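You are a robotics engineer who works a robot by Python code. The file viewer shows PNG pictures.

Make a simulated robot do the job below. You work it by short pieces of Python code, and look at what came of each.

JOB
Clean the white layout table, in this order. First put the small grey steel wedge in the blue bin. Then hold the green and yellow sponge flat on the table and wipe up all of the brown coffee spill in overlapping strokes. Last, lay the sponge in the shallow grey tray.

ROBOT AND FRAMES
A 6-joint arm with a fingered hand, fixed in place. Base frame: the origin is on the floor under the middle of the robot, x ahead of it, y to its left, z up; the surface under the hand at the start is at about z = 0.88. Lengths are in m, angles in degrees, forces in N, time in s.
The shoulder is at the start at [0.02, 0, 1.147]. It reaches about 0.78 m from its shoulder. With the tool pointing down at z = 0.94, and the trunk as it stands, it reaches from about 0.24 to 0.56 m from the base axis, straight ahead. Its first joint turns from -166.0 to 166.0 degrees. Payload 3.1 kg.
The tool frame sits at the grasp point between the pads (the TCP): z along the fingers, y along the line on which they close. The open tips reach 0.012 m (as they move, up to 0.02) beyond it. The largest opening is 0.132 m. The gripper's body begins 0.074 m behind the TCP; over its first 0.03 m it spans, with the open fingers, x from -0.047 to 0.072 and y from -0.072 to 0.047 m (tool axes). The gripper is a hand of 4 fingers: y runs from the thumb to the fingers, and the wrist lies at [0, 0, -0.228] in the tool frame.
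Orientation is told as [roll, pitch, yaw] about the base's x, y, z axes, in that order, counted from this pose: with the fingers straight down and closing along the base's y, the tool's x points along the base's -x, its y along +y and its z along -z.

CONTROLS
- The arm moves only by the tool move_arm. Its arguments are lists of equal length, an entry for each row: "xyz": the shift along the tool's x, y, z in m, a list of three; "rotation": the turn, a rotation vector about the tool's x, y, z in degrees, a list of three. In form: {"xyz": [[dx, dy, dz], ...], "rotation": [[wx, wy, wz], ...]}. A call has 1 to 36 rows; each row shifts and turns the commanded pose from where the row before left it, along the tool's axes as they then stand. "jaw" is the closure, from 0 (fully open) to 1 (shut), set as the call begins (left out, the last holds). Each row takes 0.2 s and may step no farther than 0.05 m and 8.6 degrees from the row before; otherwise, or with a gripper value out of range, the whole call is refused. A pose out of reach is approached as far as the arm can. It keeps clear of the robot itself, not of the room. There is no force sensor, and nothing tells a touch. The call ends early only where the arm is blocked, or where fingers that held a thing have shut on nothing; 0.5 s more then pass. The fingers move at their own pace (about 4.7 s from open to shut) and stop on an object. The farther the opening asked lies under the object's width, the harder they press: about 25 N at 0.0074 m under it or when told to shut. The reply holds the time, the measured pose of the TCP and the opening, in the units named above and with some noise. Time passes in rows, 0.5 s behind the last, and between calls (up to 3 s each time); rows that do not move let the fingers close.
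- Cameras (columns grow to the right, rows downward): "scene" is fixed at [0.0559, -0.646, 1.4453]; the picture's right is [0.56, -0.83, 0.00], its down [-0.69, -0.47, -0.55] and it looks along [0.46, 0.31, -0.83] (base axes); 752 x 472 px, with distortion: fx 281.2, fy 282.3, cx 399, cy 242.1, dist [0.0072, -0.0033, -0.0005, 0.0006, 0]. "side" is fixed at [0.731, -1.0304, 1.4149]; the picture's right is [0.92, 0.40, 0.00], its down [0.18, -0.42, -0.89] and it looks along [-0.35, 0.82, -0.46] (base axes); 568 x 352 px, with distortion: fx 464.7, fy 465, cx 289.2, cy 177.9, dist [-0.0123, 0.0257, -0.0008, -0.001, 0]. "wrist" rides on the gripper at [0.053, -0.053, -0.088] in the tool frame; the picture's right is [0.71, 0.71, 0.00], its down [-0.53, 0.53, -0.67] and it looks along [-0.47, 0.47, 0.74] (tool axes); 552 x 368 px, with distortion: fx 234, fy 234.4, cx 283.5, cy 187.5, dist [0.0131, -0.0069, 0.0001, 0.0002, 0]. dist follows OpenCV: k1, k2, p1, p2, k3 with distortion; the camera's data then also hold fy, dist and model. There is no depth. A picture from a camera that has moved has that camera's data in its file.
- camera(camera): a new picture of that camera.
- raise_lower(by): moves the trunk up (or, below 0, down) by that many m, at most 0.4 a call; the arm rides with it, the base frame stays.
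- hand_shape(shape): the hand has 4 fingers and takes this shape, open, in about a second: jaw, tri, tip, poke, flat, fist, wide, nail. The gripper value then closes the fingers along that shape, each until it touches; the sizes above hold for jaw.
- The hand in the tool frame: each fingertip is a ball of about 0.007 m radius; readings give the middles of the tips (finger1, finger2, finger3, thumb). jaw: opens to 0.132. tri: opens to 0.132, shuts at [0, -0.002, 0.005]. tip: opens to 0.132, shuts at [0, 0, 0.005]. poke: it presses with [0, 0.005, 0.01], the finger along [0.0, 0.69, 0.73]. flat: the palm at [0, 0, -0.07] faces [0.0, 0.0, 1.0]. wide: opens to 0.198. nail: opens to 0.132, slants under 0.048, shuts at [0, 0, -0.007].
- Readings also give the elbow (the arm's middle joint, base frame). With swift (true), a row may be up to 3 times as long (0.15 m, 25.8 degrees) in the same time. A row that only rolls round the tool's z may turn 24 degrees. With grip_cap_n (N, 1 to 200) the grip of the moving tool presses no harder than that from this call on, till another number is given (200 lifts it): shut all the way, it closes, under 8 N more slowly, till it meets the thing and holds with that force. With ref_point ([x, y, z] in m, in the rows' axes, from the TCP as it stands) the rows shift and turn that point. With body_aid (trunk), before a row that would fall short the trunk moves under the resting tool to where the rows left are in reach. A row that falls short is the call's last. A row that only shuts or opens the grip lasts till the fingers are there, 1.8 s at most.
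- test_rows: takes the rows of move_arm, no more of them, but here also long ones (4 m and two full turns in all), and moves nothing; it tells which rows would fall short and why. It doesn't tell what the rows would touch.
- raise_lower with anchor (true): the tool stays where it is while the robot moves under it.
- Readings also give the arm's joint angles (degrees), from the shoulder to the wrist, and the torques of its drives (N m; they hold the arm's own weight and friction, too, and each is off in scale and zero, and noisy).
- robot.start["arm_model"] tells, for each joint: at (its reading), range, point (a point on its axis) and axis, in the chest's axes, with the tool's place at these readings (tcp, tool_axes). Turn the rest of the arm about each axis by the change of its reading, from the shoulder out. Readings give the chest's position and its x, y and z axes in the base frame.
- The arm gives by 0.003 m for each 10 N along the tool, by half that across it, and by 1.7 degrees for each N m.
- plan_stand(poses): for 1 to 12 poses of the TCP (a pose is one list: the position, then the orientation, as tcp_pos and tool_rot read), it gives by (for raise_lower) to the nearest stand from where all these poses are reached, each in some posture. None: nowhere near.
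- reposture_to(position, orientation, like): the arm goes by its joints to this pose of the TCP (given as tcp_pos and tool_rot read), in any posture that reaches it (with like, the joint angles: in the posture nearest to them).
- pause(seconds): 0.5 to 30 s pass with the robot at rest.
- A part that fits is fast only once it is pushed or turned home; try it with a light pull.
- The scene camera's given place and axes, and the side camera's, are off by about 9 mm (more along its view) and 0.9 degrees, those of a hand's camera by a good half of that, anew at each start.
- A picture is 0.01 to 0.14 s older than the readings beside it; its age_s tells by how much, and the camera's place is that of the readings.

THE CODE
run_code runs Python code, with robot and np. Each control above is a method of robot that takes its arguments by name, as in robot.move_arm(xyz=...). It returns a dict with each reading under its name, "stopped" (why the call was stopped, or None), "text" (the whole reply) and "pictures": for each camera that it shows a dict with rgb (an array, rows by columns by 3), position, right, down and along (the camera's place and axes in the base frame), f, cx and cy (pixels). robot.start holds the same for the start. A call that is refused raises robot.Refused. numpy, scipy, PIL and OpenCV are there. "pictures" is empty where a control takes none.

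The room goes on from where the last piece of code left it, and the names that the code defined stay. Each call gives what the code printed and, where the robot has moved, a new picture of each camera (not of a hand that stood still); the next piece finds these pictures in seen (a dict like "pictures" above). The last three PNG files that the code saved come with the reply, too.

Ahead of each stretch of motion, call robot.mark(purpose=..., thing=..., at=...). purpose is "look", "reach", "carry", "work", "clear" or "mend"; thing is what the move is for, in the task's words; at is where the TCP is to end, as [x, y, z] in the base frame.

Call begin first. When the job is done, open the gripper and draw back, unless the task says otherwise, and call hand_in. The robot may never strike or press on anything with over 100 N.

Request:
begin()

```text
The code runs in /workdir/runs/start0.
clock: 0.0
tcp_pos: [0.371, -0.1335, 1.1532]
tool_rot: [0.0, 0.1, 0.0]
finger_gap: 0.1318
shape: jaw
fingertips: [[0.0723, 0.0003, 0.0047], [0.0007, 0.0717, 0.0047], [-0.0721, 0.0002, 0.0056], [0.0004, -0.0732, 0.0045]]
joint angles: [20.9, 15.1, 0.0, 86.4, 0.0, 78.5, -110.9]
joint torques: [0.33, -7.54, 0.84, -4.24, -0.06, 0.1, 0.02]
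elbow: [0.1174, -0.0367, 1.4045]
trunk travel left (down, up): [-0.272, 0.114]
chest position: [0.0002, 0.0005, 1.1458]
chest axes: [[1.0, 0.0, -0.0009], [0.0, 1.0, -0.0004], [0.0009, 0.0004, 1.0]]
at 0 s; pictures: scene, wrist, side
```

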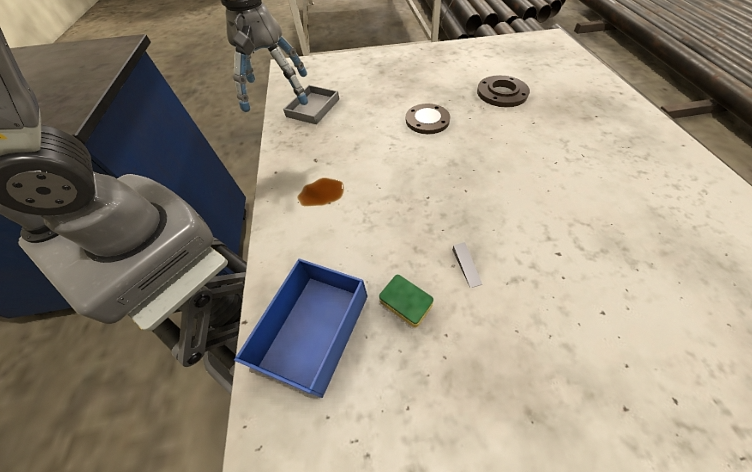

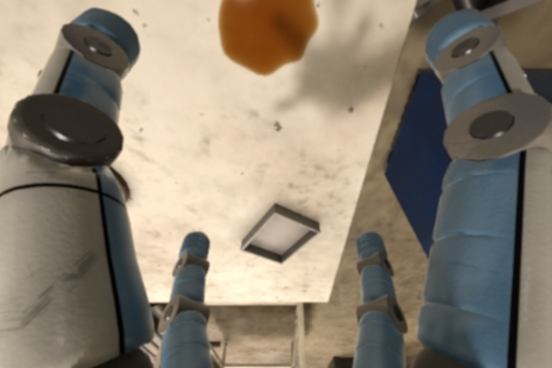

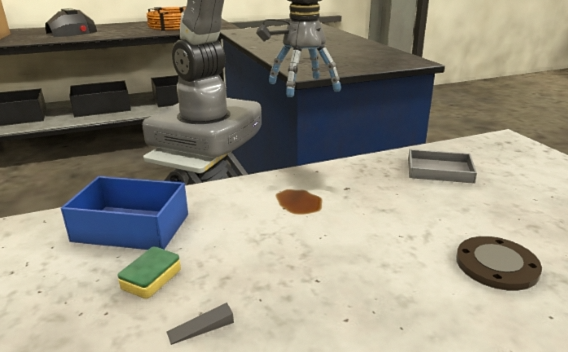

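```python
import cv2, json
from PIL import Image
s=robot.start
for k,v in s.items():
    if k!='pictures': print(k, v)
for n,p in s['pictures'].items():
    print(n,{k:(v if k!='rgb' else v.shape) for k,v in p.items()})
def crop(p,box,sc,name):
    im=Image.fromarray(p['rgb']).crop(box)
    im=im.resize((im.width*sc,im.height*sc),Image.BICUBIC); im.save(name)
P0=s['pictures']
crop(P0['scene'],(220,160,520,410),4,'a.png')
crop(P0['side'],(40,150,340,352),4,'b.png')
crop(P0['wrist'],(0,0,552,368),2,'c.png')
```

```text
stopped None
text clock: 0.0
tcp_pos: [0.371, -0.1335, 1.1532]
tool_rot: [0.0, 0.1, 0.0]
finger_gap: 0.1318
shape: jaw
fingertips: [[0.0723, 0.0003, 0.0047], [0.0007, 0.0717, 0.0047], [-0.0721, 0.0002, 0.0056], [0.0004, -0.0732, 0.0045]]
joint angles: [20.9, 15.1, 0.0, 86.4, 0.0, 78.5, -110.9]
joint torques: [0.33, -7.54, 0.84, -4.24, -0.06, 0.1, 0.02]
elbow: [0.1174, -0.0367, 1.4045]
trunk travel left (down, up): [-0.272, 0.114]
chest position: [0.0002, 0.0005, 1.1458]
chest axes: [[1.0, 0.0, -0.0009], [0.0, 1.0, -0.0004], [0.0009, 0.0004, 1.0]]
clock 0.0
tcp_pos [0.371, -0.1335, 1.1532]
tool_rot [0.0, 0.1, 0.0]
finger_gap 0.1318
shape jaw
fingertips [[0.0723, 0.0003, 0.0047], [0.0007, 0.0717, 0.0047], [-0.0721, 0.0002, 0.0056], [0.0004, -0.0732, 0.0045]]
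joint angles [20.9, 15.1, 0.0, 86.4, 0.0, 78.5, -110.9]
joint torques [0.33, -7.54, 0.84, -4.24, -0.06, 0.1, 0.02]
elbow [0.1174, -0.0367, 1.4045]
trunk travel left (down, up) [-0.272, 0.114]
chest position [0.0002, 0.0005, 1.1458]
chest axes [[1.0, 0.0, -0.0009], [0.0, 1.0, -0.0004], [0.0009, 0.0004, 1.0]]
arm_model {'at': [20.92, 15.09, 0.0, 86.44, -0.01, 78.47, -110.92], 'range': [[-164.0, 164.0], [-84.0, 118.0], [0.0, 0.0], [2.0, 147.0], [-164.0, 164.0], [-115.0, 115.0], [-172.0, 172.0]], 'point': [[0.0191, -0.0004, -0.1504], [0.0189, -0.0005, 0.0007], [0.0389, -0.0082, 0.0803], [0.1158, -0.0377, 0.2573], [0.2012, -0.0704, 0.273], [0.3695, -0.1346, 0.2364], [0.3696, -0.1346, 0.1664]], 'axis': [[0.0009, 0.0004, -1.0], [0.357, 0.9341, 0.0007], [0.0, 0.0, 0.0], [0.357, 0.9341, 0.0007], [0.9154, -0.3497, -0.1992], [0.357, 0.9341, 0.0006], [0.0009, 0.0003, -1.0]], 'slides': [False, False, False, False, False, False, False], 'tcp': [0.3697, -0.1346, 0.0085], 'tool_axes': [[-1.0, -0.0001, -0.0009], [-0.0001, 1.0, 0.0003], [0.0009, 0.0003, -1.0]]}
scene {'position': array([ 0.0559, -0.646 ,  1.4453]), 'right': array([ 0.5638, -0.8259,  0.    ]), 'down': array([-0.689 , -0.4704, -0.5513]), 'along': array([ 0.4553,  0.3108, -0.8343]), 'f': 281.2, 'cx': 399.0, 'cy': 242.1, 'fy': 282.3, 'dist': array([ 0.0072, -0.0033, -0.0005,  0.0006,  0.    ]), 'model': 'radial', 'age_s': 0.072, 'rgb': (472, 752, 3)}
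wrist {'position': array([ 0.3189, -0.1867,  1.2408]), 'right': array([-7.057e-01,  7.085e-01, -5.000e-04]), 'down': array([0.5279, 0.5262, 0.6667]), 'along': array([ 0.4726,  0.4702, -0.7454]), 'f': 234.0, 'cx': 283.5, 'cy': 187.5, 'fy': 234.4, 'dist': array([ 0.0131, -0.0069,  0.0001,  0.0002,  0.    ]), 'model': 'radial', 'age_s': 0.022, 'rgb': (368, 552, 3)}
side {'position': array([ 0.731 , -1.0304,  1.4149]), 'right': array([0.9186, 0.3952, 0.    ]), 'down': array([ 0.1802, -0.419 , -0.8899]), 'along': array([-0.3517,  0.8175, -0.4561]), 'f': 464.7, 'cx': 289.2, 'cy': 177.9, 'fy': 465.0, 'dist': array([-0.0123,  0.0257, -0.0008, -0.001 ,  0.    ]), 'model': 'radial', 'age_s': 0.117, 'rgb': (352, 568, 3)}
at 0 s; pictures: a.png, b.png, c.png
```

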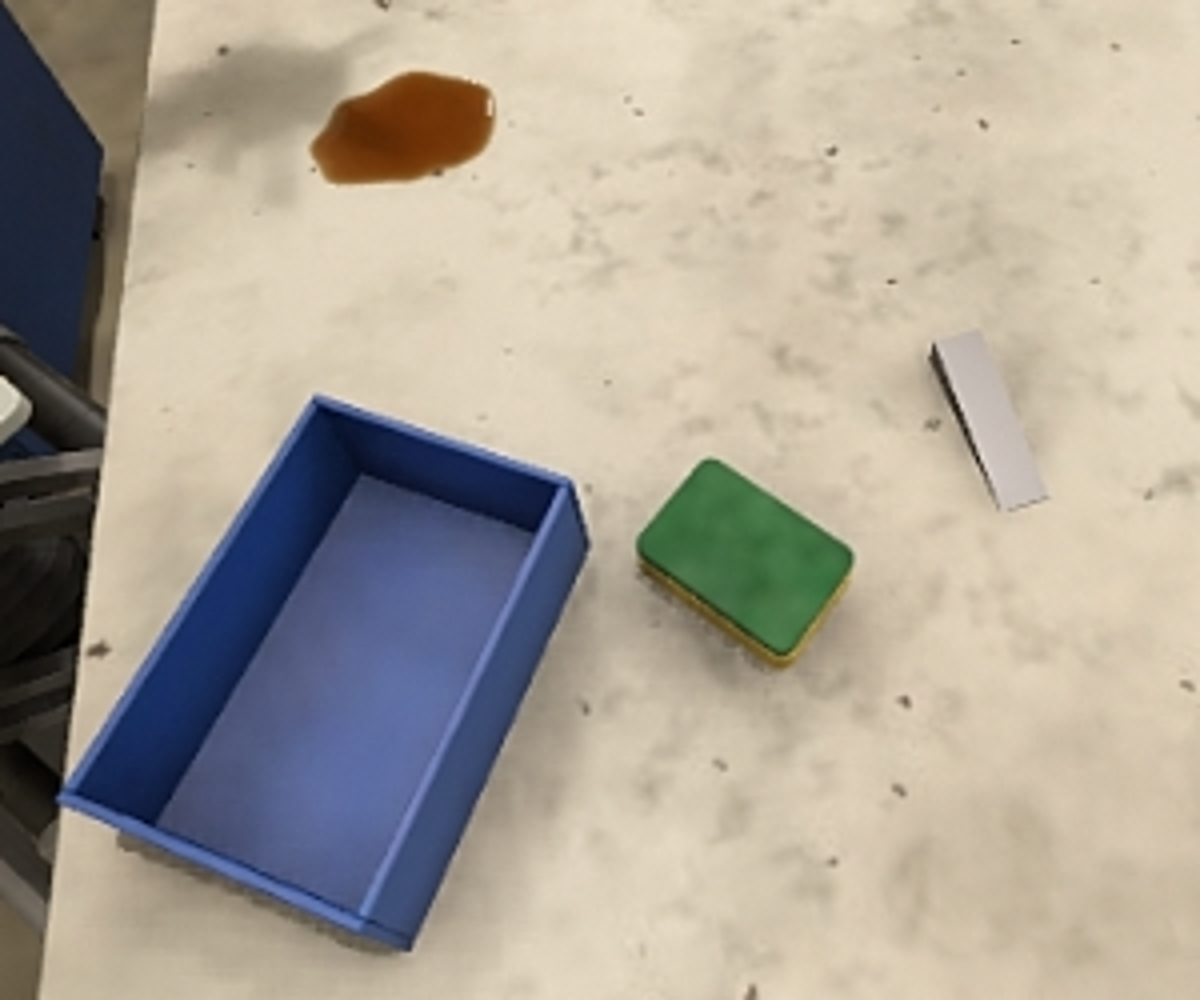

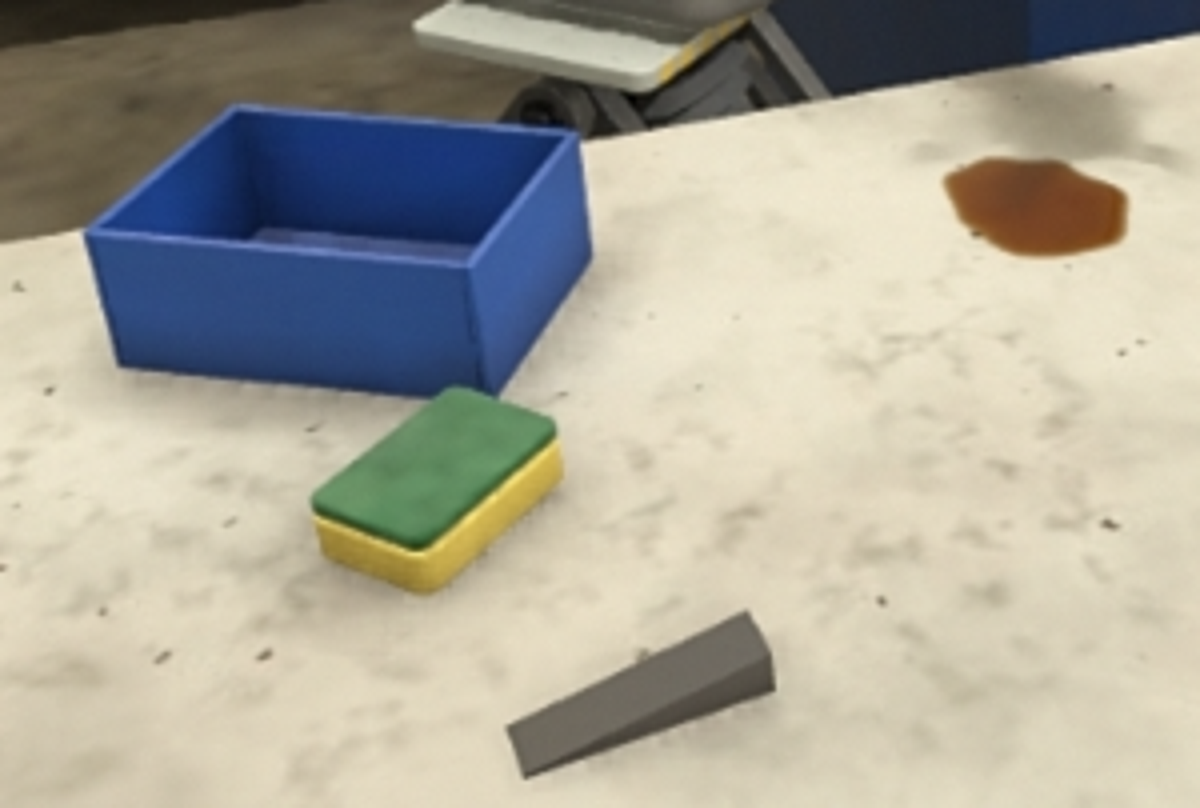

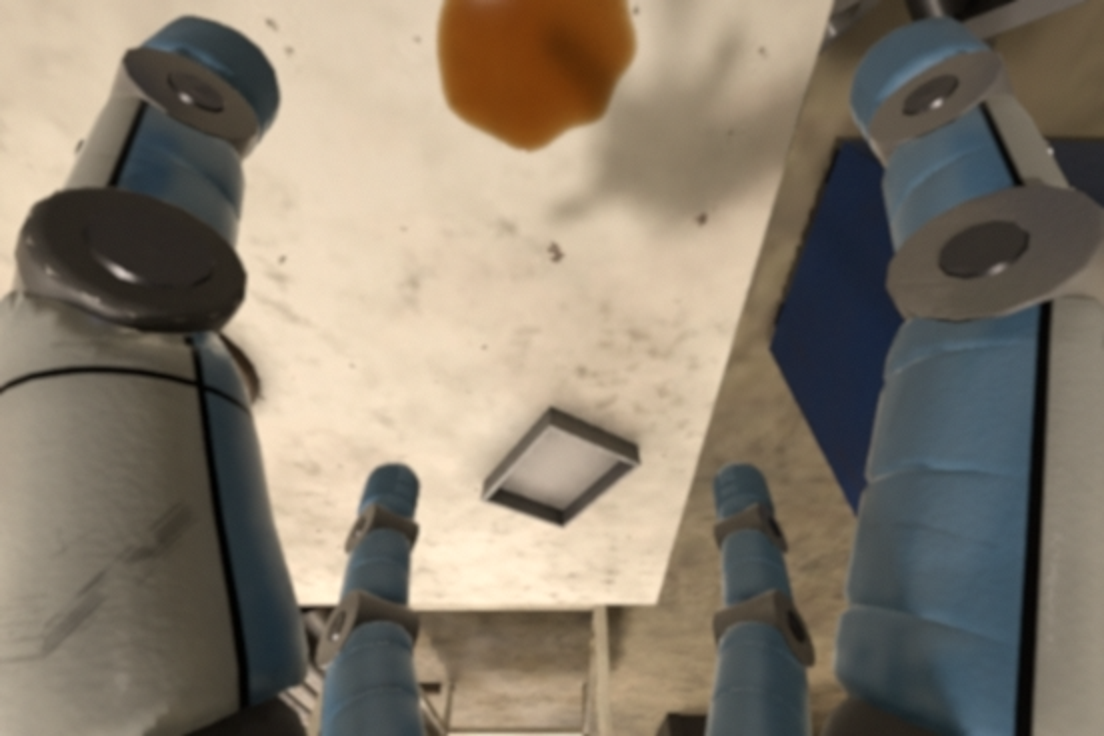

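```python
def K(p): return np.array([[p['f'],0,p['cx']],[0,p.get('fy',p['f']),p['cy']],[0,0,1.]])
def Rc(p): return np.array([p['right'],p['down'],p['along']])
def ray(p,uv):
    n=cv2.undistortPoints(np.array([[uv]],float),K(p),np.array(p['dist'],float))[0,0]
    d=Rc(p).T@np.array([n[0],n[1],1]); return np.array(p['position']),d/np.linalg.norm(d)
def onz(p,uv,z):
    o,d=ray(p,uv); return o+d*(z-o[2])/d[2]
def proj(p,X):
    X=np.atleast_2d(X).astype(float); c=(X-p['position'])@Rc(p).T
    return cv2.projectPoints(c,np.zeros(3),np.zeros(3),K(p),np.array(p['dist'],float))[0][:,0]
def tri(*obs):
    A=np.zeros((3,3));b=np.zeros(3);rs=[]
    for p,uv in obs:
        o,d=ray(p,uv);M=np.eye(3)-np.outer(d,d);A+=M;b+=M@o;rs.append((o,M))
    X=np.linalg.solve(A,b);return X,[round(float(np.linalg.norm(M@(X-o))),4) for o,M in rs]
np.set_printoptions(precision=4,suppress=True)
a=lambda x,y:((x+.5)/4-.5+220,(y+.5)/4-.5+160)
b=lambda x,y:((x+.5)/4-.5+40,(y+.5)/4-.5+150)
c=lambda x,y:((x+.5)/2-.5,(y+.5)/2-.5)
S,D,W=P0['scene'],P0['side'],P0['wrist']
pairs={'bin1':(a(316,396),b(578,131)),'bin2':(a(571,479),b(472,265)),'bin3':(a(364,928),b(85,233)),'bin4':(a(58,799),b(234,105)),
'bin2b':(a(590,545),b(495,397)),'bin3b':(a(410,950),b(119,365)),
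'wTopL':(a(934,343),b(749,610)),'wTopR':(a(978,331),b(772,656)),'wTipL':(a(1003,511),b(506,727)),'wTipR':(a(1049,498),b(525,778)),
'speck1':(a(932,425),b(643,655)),'speck2':(a(891,282),b(881,601)),'speck3':(a(831,151),b(1109,524)),'speck4':(a(905,701),b(265,655)),'speck5':(a(899,790),b(163,657)),'sp6':(a(222,50),b(1108,87))}
for k,(u,v) in pairs.items(): print(k,*tri((S,u),(D,v)), onz(S,u,.88), onz(D,v,.88))
crop(S,(260,60,380,140),8,'a.png')
crop(D,(380,120,520,210),8,'b.png')
crop(W,(220,180,340,280),8,'c.png')
```

```text
bin1 [ 0.1784 -0.3158  0.9539] [0.0023, 0.0023] [ 0.1953 -0.269   0.88  ] [ 0.0891 -0.1969  0.88  ]
bin2 [ 0.2139 -0.452   0.9568] [0.0023, 0.0023] [ 0.2372 -0.424   0.88  ] [ 0.1271 -0.3514  0.88  ]
bin3 [ 0.0207 -0.5014  0.9545] [0.005, 0.005] [ 0.0125 -0.4847  0.88  ] [-0.0931 -0.4096  0.88  ]
bin4 [-0.017  -0.3631  0.9512] [0.0044, 0.0044] [-0.0296 -0.3273  0.88  ] [-0.1325 -0.2538  0.88  ]
bin2b [ 0.2145 -0.4532  0.8815] [0.0042, 0.0042] [ 0.2124 -0.4565  0.88  ] [ 0.2134 -0.4464  0.88  ]
bin3b [ 0.0203 -0.5021  0.878 ] [0.0055, 0.0055] [ 0.0177 -0.5075  0.88  ] [ 0.0246 -0.4985  0.88  ]
wTopL [ 0.4157 -0.5503  0.9025] [0.0013, 0.0013] [ 0.4296 -0.5475  0.88  ] [ 0.4022 -0.5277  0.88  ]
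wTopR [ 0.4368 -0.568   0.9023] [0.0005, 0.0005] [ 0.4521 -0.5653  0.88  ] [ 0.4241 -0.5473  0.88  ]
wTipL [ 0.353  -0.6283  0.8862] [0.0024, 0.0024] [ 0.3548 -0.6301  0.88  ] [ 0.3492 -0.6211  0.88  ]
wTipR [ 0.3742 -0.6456  0.8856] [0.0023, 0.0023] [ 0.3759 -0.6474  0.88  ] [ 0.3712 -0.6392  0.88  ]
speck1 [ 0.3785 -0.5723  0.884 ] [0.0014, 0.0014] [ 0.3799 -0.573   0.88  ] [ 0.3762 -0.5673  0.88  ]
speck2 [ 0.4519 -0.5049  0.8836] [0.0002, 0.0002] [ 0.4542 -0.5042  0.88  ] [ 0.45   -0.5012  0.88  ]
speck3 [ 0.522  -0.4199  0.8836] [0.0011, 0.0011] [ 0.526  -0.4175  0.88  ] [ 0.5204 -0.4173  0.88  ]
speck4 [ 0.2371 -0.6325  0.8819] [0.0036, 0.0036] [ 0.2357 -0.6355  0.88  ] [ 0.2366 -0.6275  0.88  ]
speck5 [ 0.1996 -0.6497  0.8815] [0.0043, 0.0043] [ 0.1977 -0.6533  0.88  ] [ 0.1998 -0.6445  0.88  ]
sp6 [0.3652 0.0016 0.874 ] [0.0002, 0.0002] [ 0.3618 -0.0056  0.88  ] [ 0.3693 -0.0095  0.88  ]
at 0 s; pictures: a.png, b.png, c.png
```

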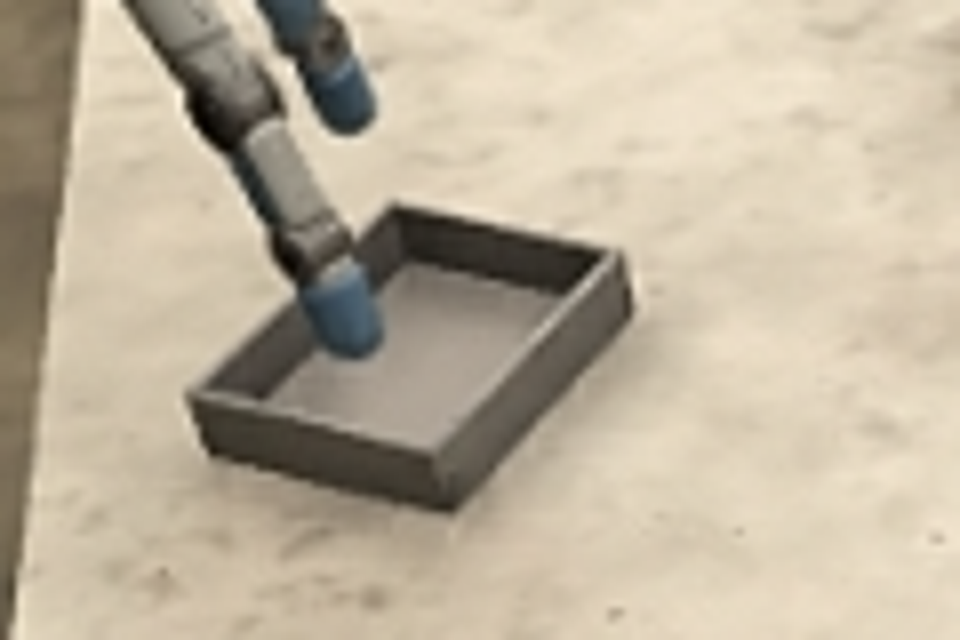

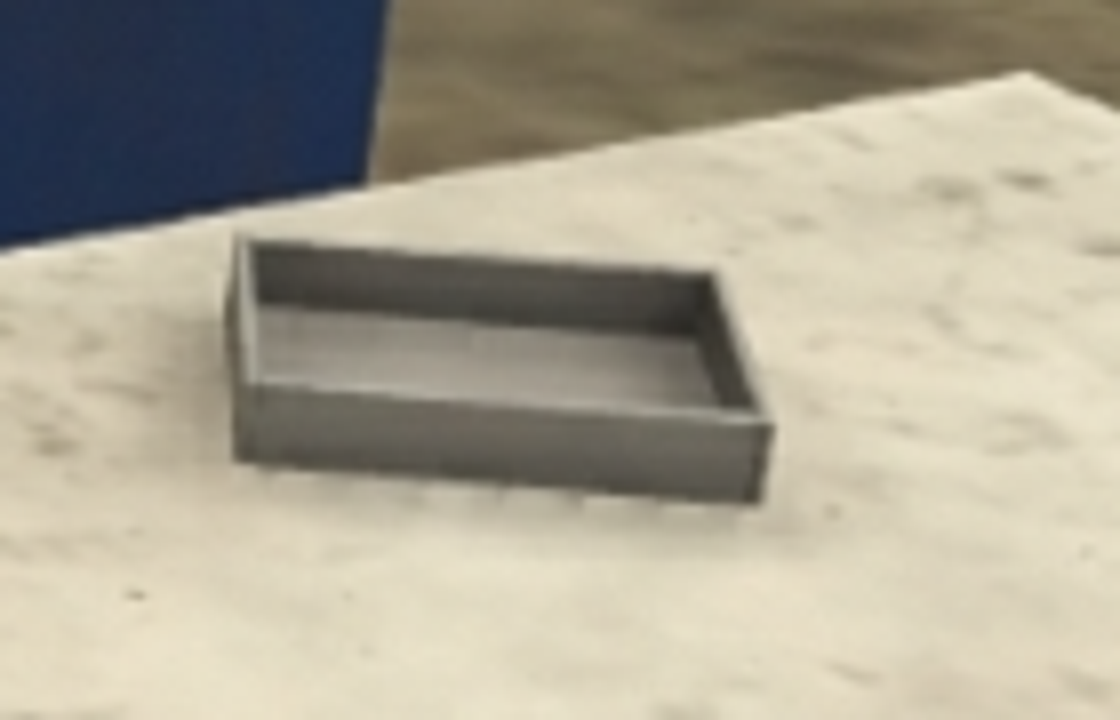

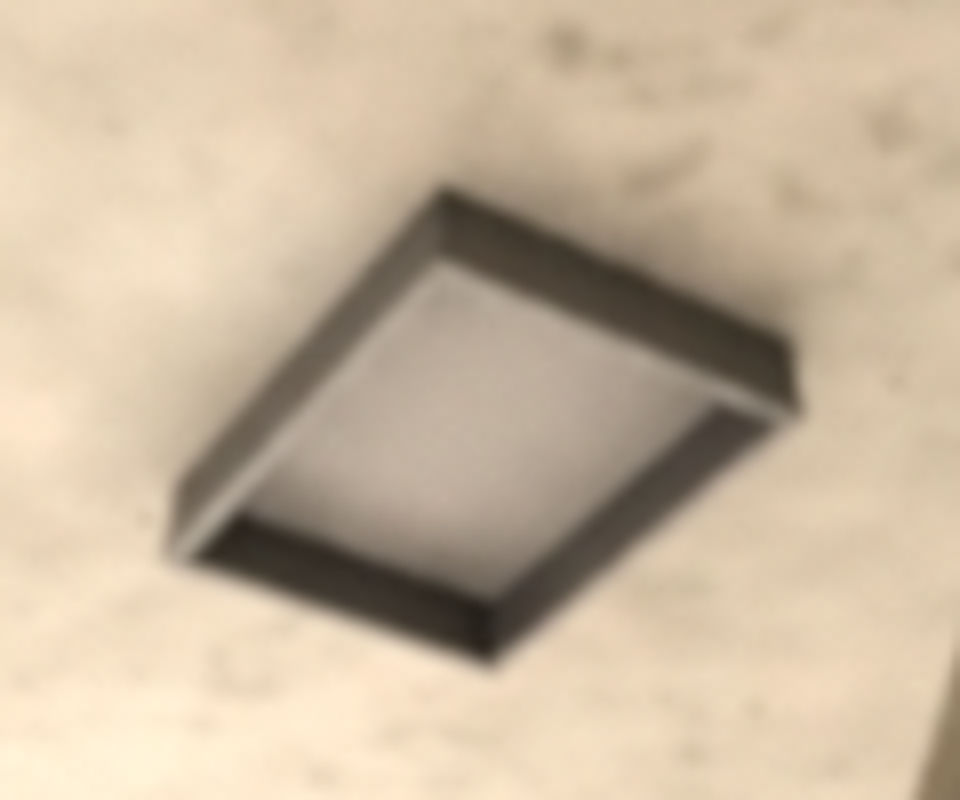

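```python
def mk(x0,y0,sc): return lambda x,y:((x+.5)/sc-.5+x0,(y+.5)/sc-.5+y0)
ta,tb,tc=mk(260,60,8),mk(380,120,8),mk(220,180,8)
tray={'t1':(ta(187,394),tb(236,235),tc(805,415)),'t2':(ta(437,459),tb(238,385),tc(440,256)),'t3':(ta(622,250),tb(775,422),tc(166,560)),'t4':(ta(393,202),tb(717,271),tc(493,667)),
't2b':(ta(452,511),tb(236,461),tc(444,184)),'t3b':(ta(636,313),tb(761,503),tc(174,490))}
for k,(u,v,w) in tray.items(): print(k,*tri((S,u),(D,v)),*tri((S,u),(D,v),(W,w)))
crop(S,(210,0,330,125),8,'a.png')
crop(D,(250,10,360,110),8,'b.png')
crop(W,(150,200,420,340),4,'c.png')
from scipy.spatial.transform import Rotation as Rot
R0=np.diag([-1.,1,-1])
def Rtool(rpy): return Rot.from_euler('xyz',rpy,degrees=True).as_matrix()@R0
tips=np.array(s['tcp_pos'])+np.array(s['fingertips'])@Rtool(s['tool_rot']).T
print(tips)
print((proj(S,tips)-[210,0]+.5)*8-.5); print((proj(D,tips)-[250,10]+.5)*8-.5); print((proj(W,tips)-[150,200]+.5)*4-.5)
```

```text
t1 [0.5709 0.1749 0.9044] [0.0002, 0.0002] [0.5708 0.1803 0.9027] [0.003, 0.001, 0.0029]
t2 [0.5938 0.0534 0.9064] [0.0008, 0.0008] [0.5941 0.0577 0.9048] [0.0023, 0.0016, 0.0022]
t3 [0.7511 0.0918 0.9076] [0.0017, 0.0017] [0.7514 0.0921 0.908 ] [0.0011, 0.0022, 0.0011]
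t4 [0.7256 0.2066 0.9061] [0.0011, 0.0011] [0.7262 0.2089 0.9061] [0.0009, 0.002, 0.0019]
t2b [0.5962 0.056  0.8798] [0.0017, 0.0017] [0.596  0.0597 0.8777] [0.0031, 0.0016, 0.0022]
t3b [0.7518 0.0909 0.8797] [0.0013, 0.0013] [0.7524 0.0915 0.8805] [0.0003, 0.0024, 0.0022]
[[ 0.2987 -0.1332  1.1486]
 [ 0.3703 -0.0618  1.1485]
 [ 0.4431 -0.1333  1.1475]
 [ 0.3706 -0.2067  1.1487]]
[[266.6777 867.7117]
 [312.8411 642.1106]
 [723.8405 606.9234]
 [723.2099 823.9185]]
[[159.8646 545.4465]
 [500.703  510.7721]
 [666.7721 608.8357]
 [294.6039 647.5608]]
[[1118.601  -540.2146]
 [ 858.4788  145.3318]
 [ 231.3239  144.0388]
 [ -33.3942 -551.2409]]
at 0 s; pictures: a.png, b.png, c.png
```

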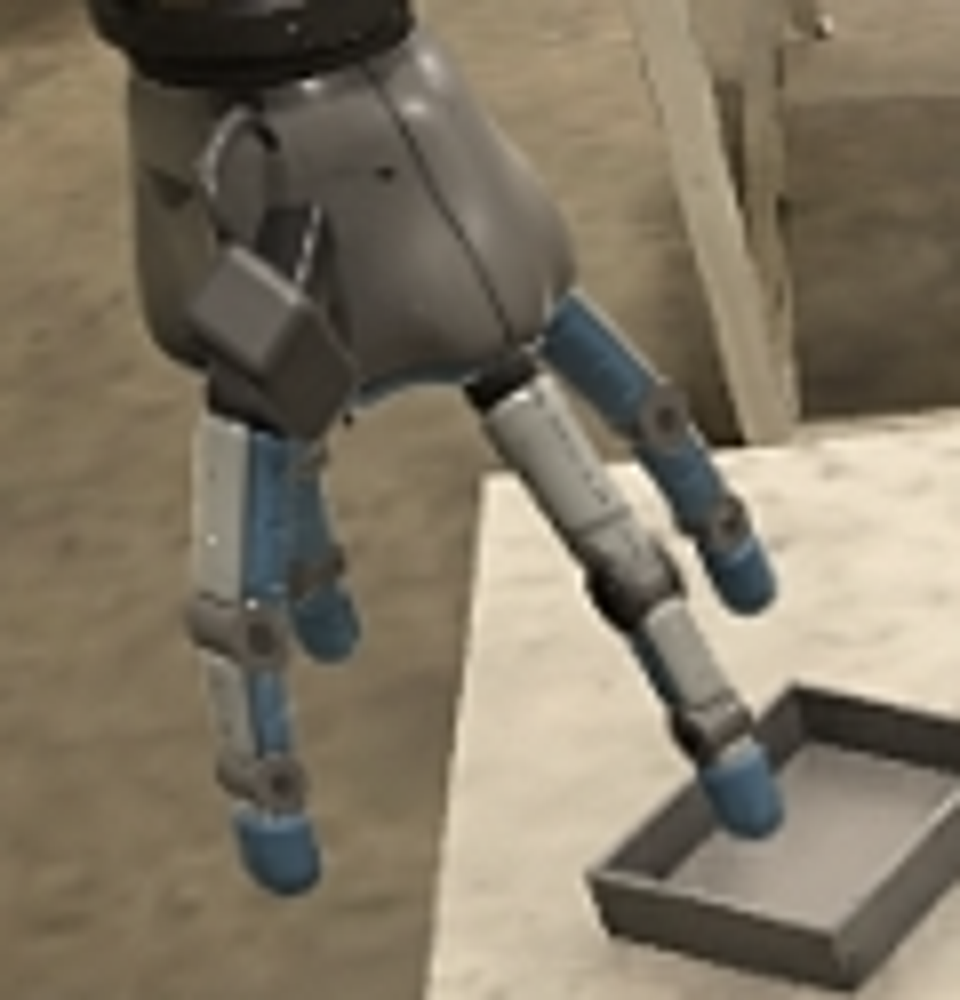

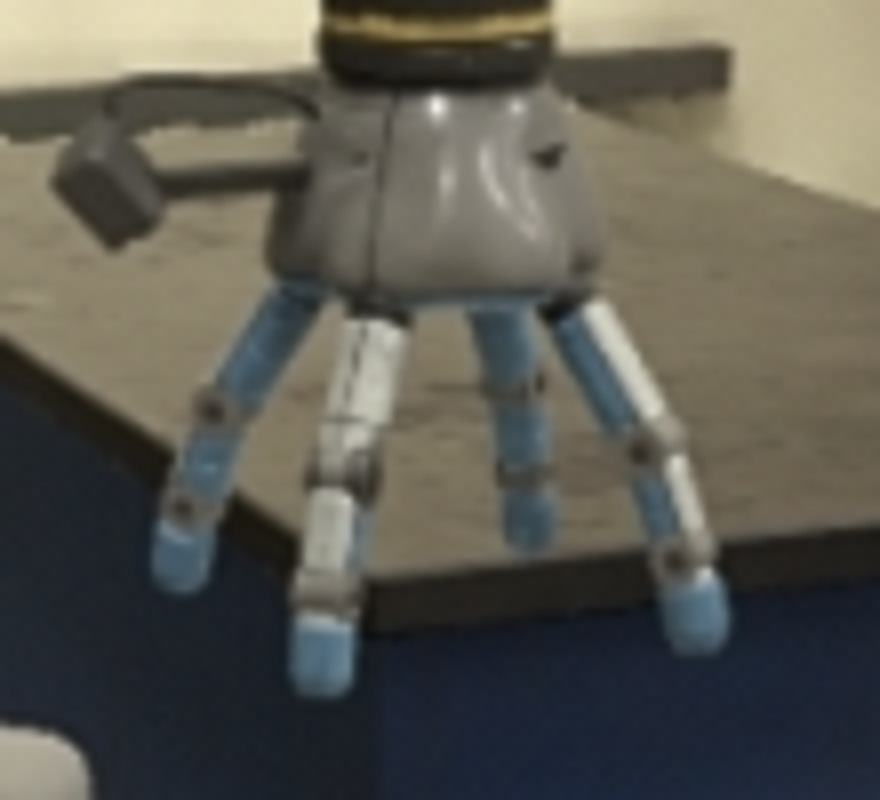

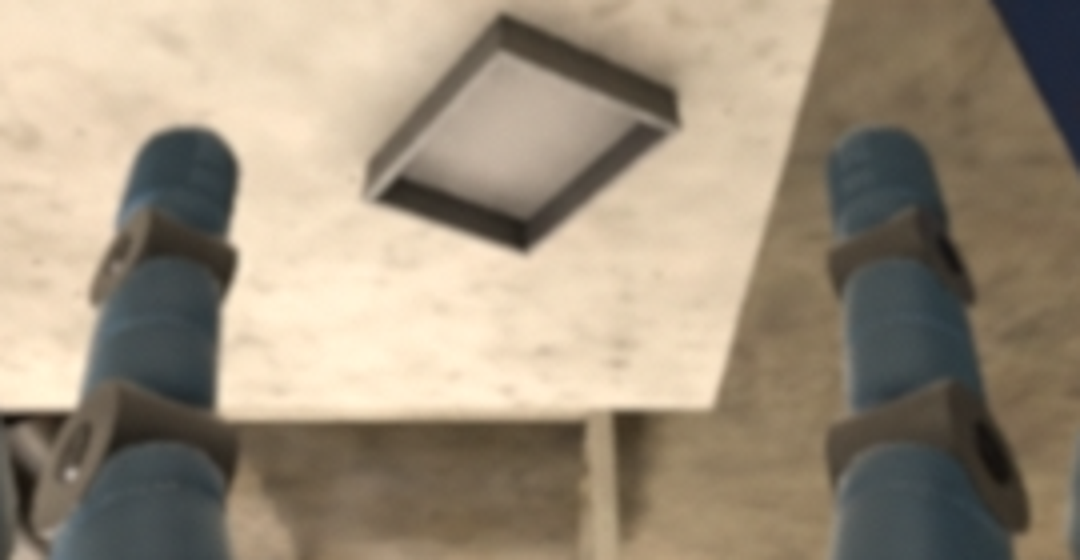

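```python
from scipy.optimize import least_squares
fa,fb,fc=mk(210,0,8),mk(250,10,8),mk(150,200,4)
for n,p in P0.items(): p['name']=n
known=[] # (pic,uv,X,sigma_px)
for i,uv in enumerate([(281,857),(326,628),(745,580),(745,803)]): known.append((S,fa(*uv),tips[i],0.8))
for i,uv in enumerate([(181,565),(529,524),(697,622),(322,668)]): known.append((D,fb(*uv),tips[i],0.8))
tn=np.array([[.0725,0,.005],[0,.0725,.005],[-.0725,0,.005],[0,-.0725,.005]])
tipsn=np.array(s['tcp_pos'])+tn@Rtool(s['tool_rot']).T
known+= [(W,fc(878,175),tipsn[1],2),(W,fc(187,175),tipsn[2],2),(W,c(920,85),tipsn[0],6),(W,c(207,83),tipsn[3],6)]
free={} # name: (obs list, on_table)
for k,(u,v) in pairs.items(): free[k]=([(S,u),(D,v)],k.startswith('sp') or k.endswith('b'))
for k,(u,v,w) in tray.items(): free[k]=([(S,u),(D,v),(W,w)],k.endswith('b'))
free['sp6'][0].append((W,c(701,218)))
free['corner']=([(S,fa(483,477)),(D,tb(1026,70)),(W,fc(714,409))],True)
corr={n:np.zeros(6) for n in P0}
def fix(p,cr=None):
    cr=(cr or corr)[p['name']]; q=dict(p); R=Rc(p)
    q['position']=p['position']+R.T@cr[:3]
    R2=Rot.from_rotvec(cr[3:]).as_matrix()@R
    q['right'],q['down'],q['along']=R2; return q
def bundle():
    global corr,ZT,PTS
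    names=list(free); cams=['scene','side','wrist']
    x0=np.concatenate([corr[n] for n in cams]+[[0.88]]+[tri(*[(fix(p),uv) for p,uv in free[k][0]])[0] for k in names])
    def res(x):
        cr={n:x[6*i:6*i+6] for i,n in enumerate(cams)}; r=[]
        for n in cams:
            f=0.6 if n=='wrist' else 1
            r+=list(cr[n]/(f*np.array([.006,.006,.014,.01,.01,.01])))
        r.append((x[18]-.88)/.005); cache={}
        def F(p):
            if id(p) not in cache: cache[id(p)]=fix(p,cr)
            return cache[id(p)]
        for p,uv,X,sg in known: r+=list((proj(F(p),X)[0]-uv)/sg)
        for j,k in enumerate(names):
            X=x[19+3*j:22+3*j]
            for p,uv in free[k][0]: r+=list((proj(F(p),X)[0]-uv)/(0.8 if p['name']=='wrist' else 0.5))
            if free[k][1]: r.append((X[2]-x[18])/.0005)
        return np.array(r)
    o=least_squares(res,x0,loss='soft_l1',f_scale=1.5,x_scale=0.01)
    corr={n:o.x[6*i:6*i+6] for i,n in enumerate(cams)}; ZT=o.x[18]
    PTS={k:o.x[19+3*j:22+3*j] for j,k in enumerate(names)}
    cov=np.linalg.inv(o.jac.T@o.jac)
    print('rms',np.sqrt(np.mean(o.fun**2)),'max',np.abs(o.fun).max(),'ZT',ZT,'+-',np.sqrt(cov[18,18])); print(corr)
bundle()
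for k,v in PTS.items(): print(k,v)
def ortho(p,x0,x1,y0,y1,z,res=0.001):
    xs=np.arange(x0,x1,res); ys=np.arange(y1,y0,-res)
    X,Y=np.meshgrid(xs,ys); uv=proj(p,np.c_[X.ravel(),Y.ravel(),np.full(X.size,z)]).reshape(*X.shape,2).astype(np.float32)
    return cv2.remap(p['rgb'],uv[...,0],uv[...,1],cv2.INTER_CUBIC)
for n,f in zip(['scene','side','wrist'],'abc'): Image.fromarray(ortho(fix(P0[n]),-0.1,0.85,-0.75,0.3,ZT)).save(f+'.png')
```

```text
rms 0.4311933458778457 max 2.3065418891388276 ZT 0.8807662990890747 +- 0.0021232571670444264
{'scene': array([-0.0069,  0.0012,  0.0093,  0.0023,  0.0075, -0.0111]), 'side': array([-0.0003, -0.0053,  0.0032,  0.0005,  0.0068, -0.0001]), 'wrist': array([ 0.0013, -0.0008,  0.0148, -0.0029, -0.0023,  0.0008])}
bin1 [ 0.1714 -0.3137  0.9586]
bin2 [ 0.2054 -0.4467  0.9593]
bin3 [ 0.0151 -0.4966  0.9589]
bin4 [-0.0203 -0.3618  0.9584]
bin2b [ 0.2055 -0.446   0.8809]
bin3b [ 0.0135 -0.496   0.8808]
wTopL [ 0.4054 -0.5412  0.8994]
wTopR [ 0.4263 -0.5588  0.8985]
wTipL [ 0.3424 -0.6189  0.8827]
wTipR [ 0.3635 -0.6359  0.8813]
speck1 [ 0.368  -0.5632  0.8808]
speck2 [ 0.4417 -0.4963  0.8807]
speck3 [ 0.5121 -0.4119  0.8807]
speck4 [ 0.2271 -0.6239  0.8807]
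speck5 [ 0.1899 -0.6411  0.8807]
sp6 [ 0.357  -0.0015  0.8807]
t1 [0.5608 0.171  0.9085]
t2 [0.5839 0.0541 0.9086]
t3 [0.74   0.0906 0.9091]
t4 [0.7142 0.2024 0.909 ]
t2b [0.5862 0.0573 0.8809]
t3b [0.7412 0.0909 0.8809]
corner [0.8099 0.5267 0.8807]
at 0 s; pictures: a.png, b.png, c.png
```

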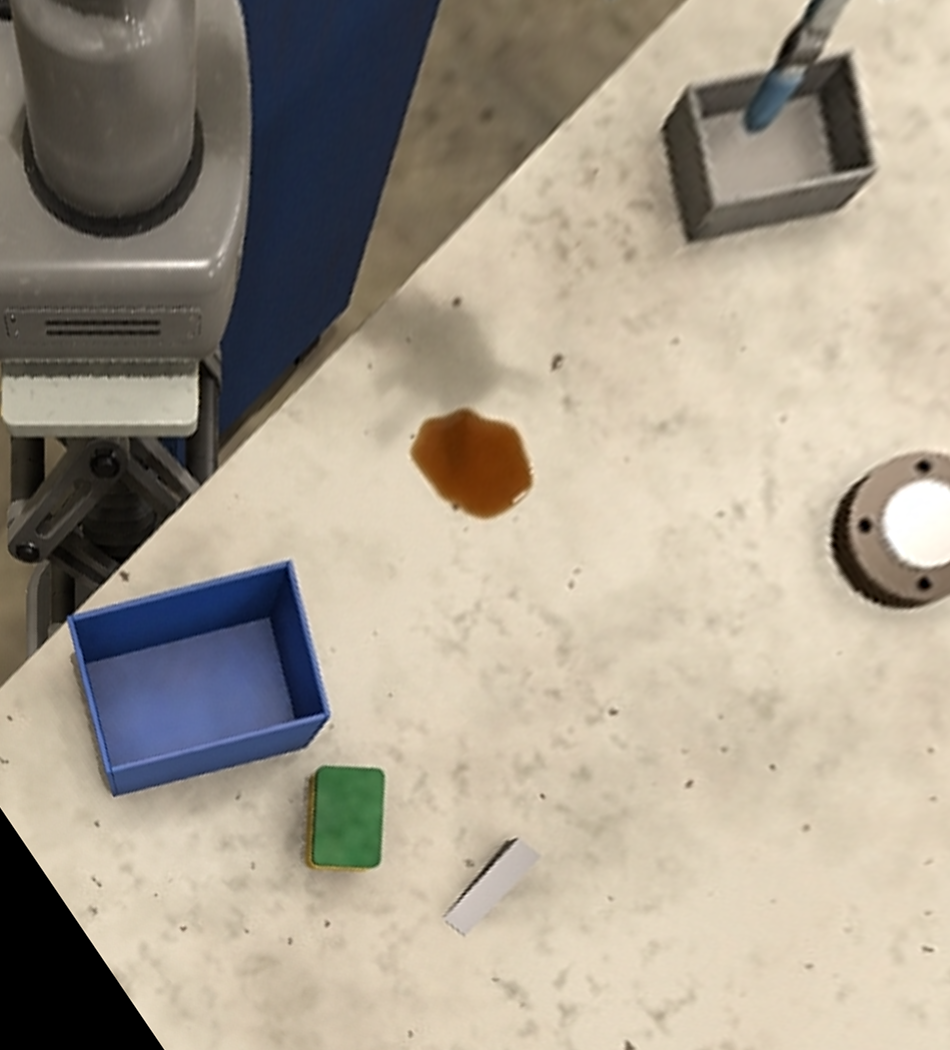

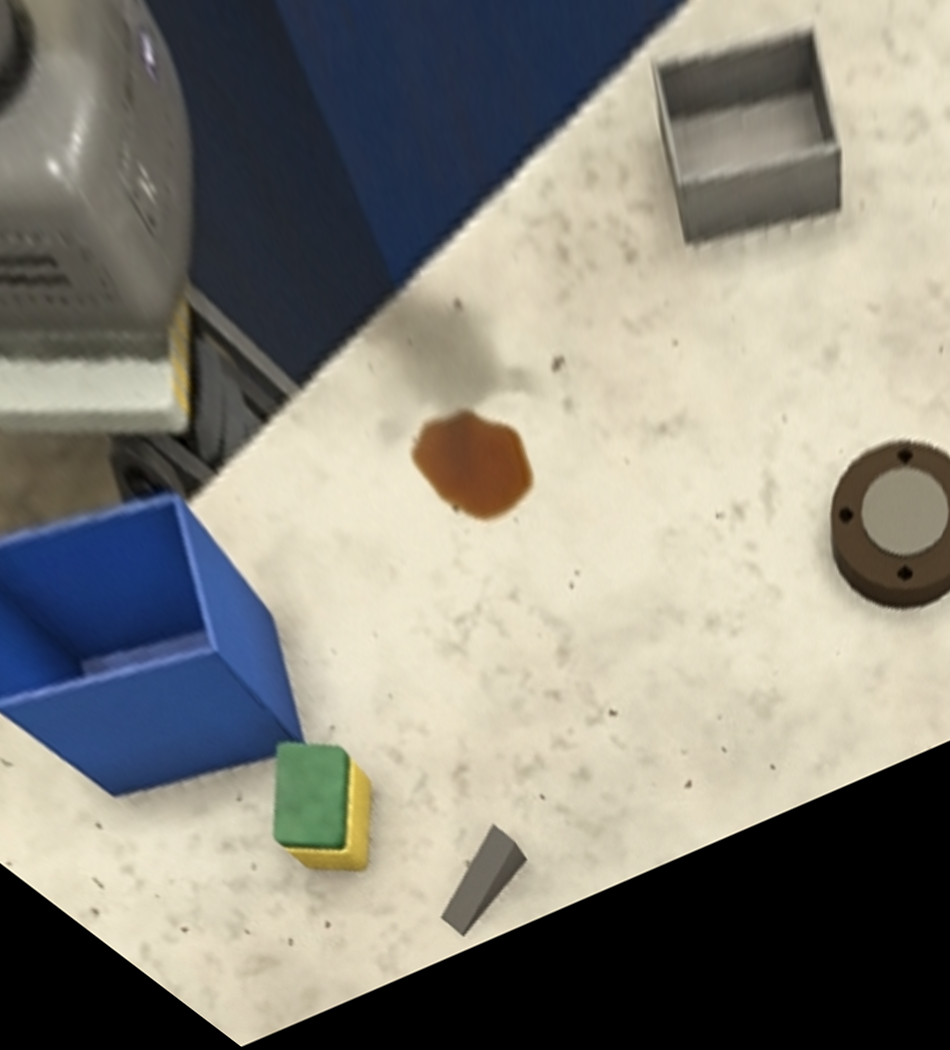

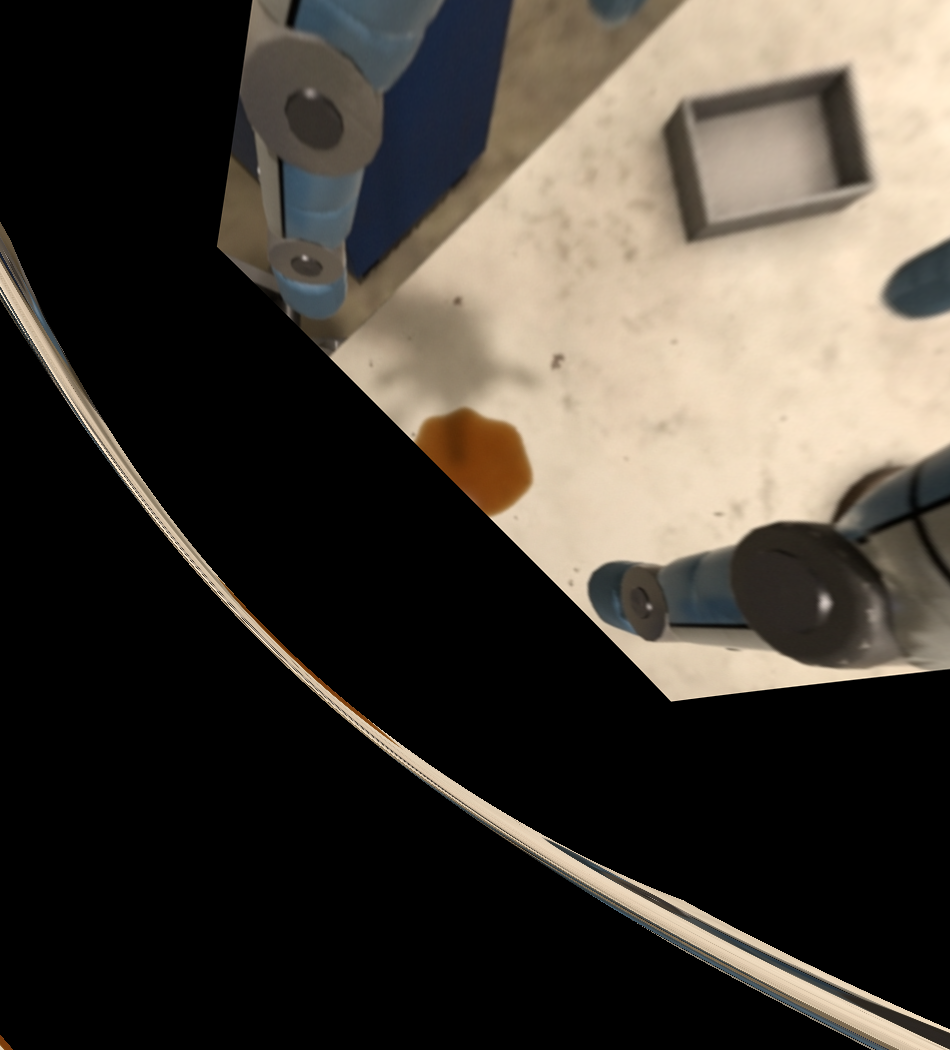

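```python
Sf,Df,Wf=fix(S),fix(D),fix(W)
T0=np.array(s['tcp_pos']);RT=Rtool(s['tool_rot'])
def onplane(p,uv,P,n):
    o,d=ray(p,uv); return o+d*((P-o)@n)/(d@n)
# finger3 (+x) and finger1 (-x) joints seen from the side; disc faces ~8 mm in front of the finger plane
for nm,uv,off in [('f3 j2',(643,452),-.008),('f3 j3',(676,558),-.008),('f3 tip',(697,622),0),('f3 base',(572,310),0),('f1 j2',(211,409),-.008),('f1 j3',(182,507),-.008),('f1 tip',(181,565),0),('f1 base',(305,285),0)]:
    X=onplane(Df,fb(*uv),T0+[0,off,0],np.array([0,1.,0])); print(nm,RT.T@(X-T0))
for uv in [(52,178),(115,247),(100,118),(165,210)]:
    X=onplane(Df,fb(*uv),T0,np.array([1,-1.,0])); print('cam',RT.T@(X-T0))
# sponge top by overlap of the green masks at several heights
def green(im): 
    im=im.astype(int); return (im[...,1]>im[...,0]+20)&(im[...,1]>im[...,2]+10)
for z in np.arange(.902,.918,.002):
    m1=green(ortho(Sf,.15,.33,-.62,-.42,z,.0005));m2=green(ortho(Df,.15,.33,-.62,-.42,z,.0005))
    ys,xs=np.nonzero(m1&m2); r=cv2.minAreaRect(np.c_[.15+xs*.0005,-.42-ys*.0005].astype(np.float32)*1000)
    print(round(z,3),round((m1&m2).sum()/(m1|m2).sum(),3),np.round(r[0],1),np.round(r[1],1),round(r[2],1))
print(robot.plan_stand(poses=[[0.397,-0.573,0.90,0,0,6]])['text'])
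print(robot.plan_stand(poses=[[0.237,-0.523,0.905,0,0,-90]])['text'])
print(robot.plan_stand(poses=[[0.65,0.13,0.91,0,0,12]])['text'])
for x in [.555,.56,.565,.57]: print(x,robot.plan_stand(poses=[[x,0,0.91,0,0,0]])['text'])
crop(D,(155,290,250,352),12,'a.png'); crop(S,(440,232,500,297),12,'b.png')
```

```text
f3 j2 [-0.0592 -0.008  -0.0393]
f3 j3 [-0.0691 -0.008  -0.0135]
f3 tip [-0.0728  0.      0.0047]
f3 base [-0.0364  0.     -0.0709]
f1 j2 [ 0.0601 -0.008  -0.039 ]
f1 j3 [ 0.069  -0.008  -0.0123]
f1 tip [0.0735 0.     0.0059]
f1 base [ 0.0366  0.     -0.0712]
cam [ 0.0715 -0.0714 -0.1068]
cam [ 0.0606 -0.0604 -0.0895]
cam [ 0.0627 -0.0625 -0.1199]
cam [ 0.0513 -0.0512 -0.0974]
0.902 0.678 [ 236.7 -519.1] [91.9 56.4] 87.3
0.904 0.752 [ 237.3 -520.3] [93.  58.6] 87.2
0.906 0.834 [ 238.  -521.4] [94.  61.2] 87.4
0.908 0.911 [ 238.7 -522.2] [94.2 63.8] 87.2
0.91 0.933 [ 238.3 -522.7] [93.9 64.1] 87.2
0.912 0.869 [ 238.  -523.3] [93.3 62.9] 87.5
0.914 0.78 [ 238.6 -524.6] [91.1 60.1] 87.4
0.916 0.7 [ 239.2 -525.8] [89.5 57.2] 87.5
0.918 0.627 [ 240.  -526.9] [87.8 53.7] 87.5
by: None
by: None
by: None
0.555 by: None
0.56 by: None
0.565 by: None
0.57 by: None
at 0 s; pictures: scene, wrist, side, a.png, b.png
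```

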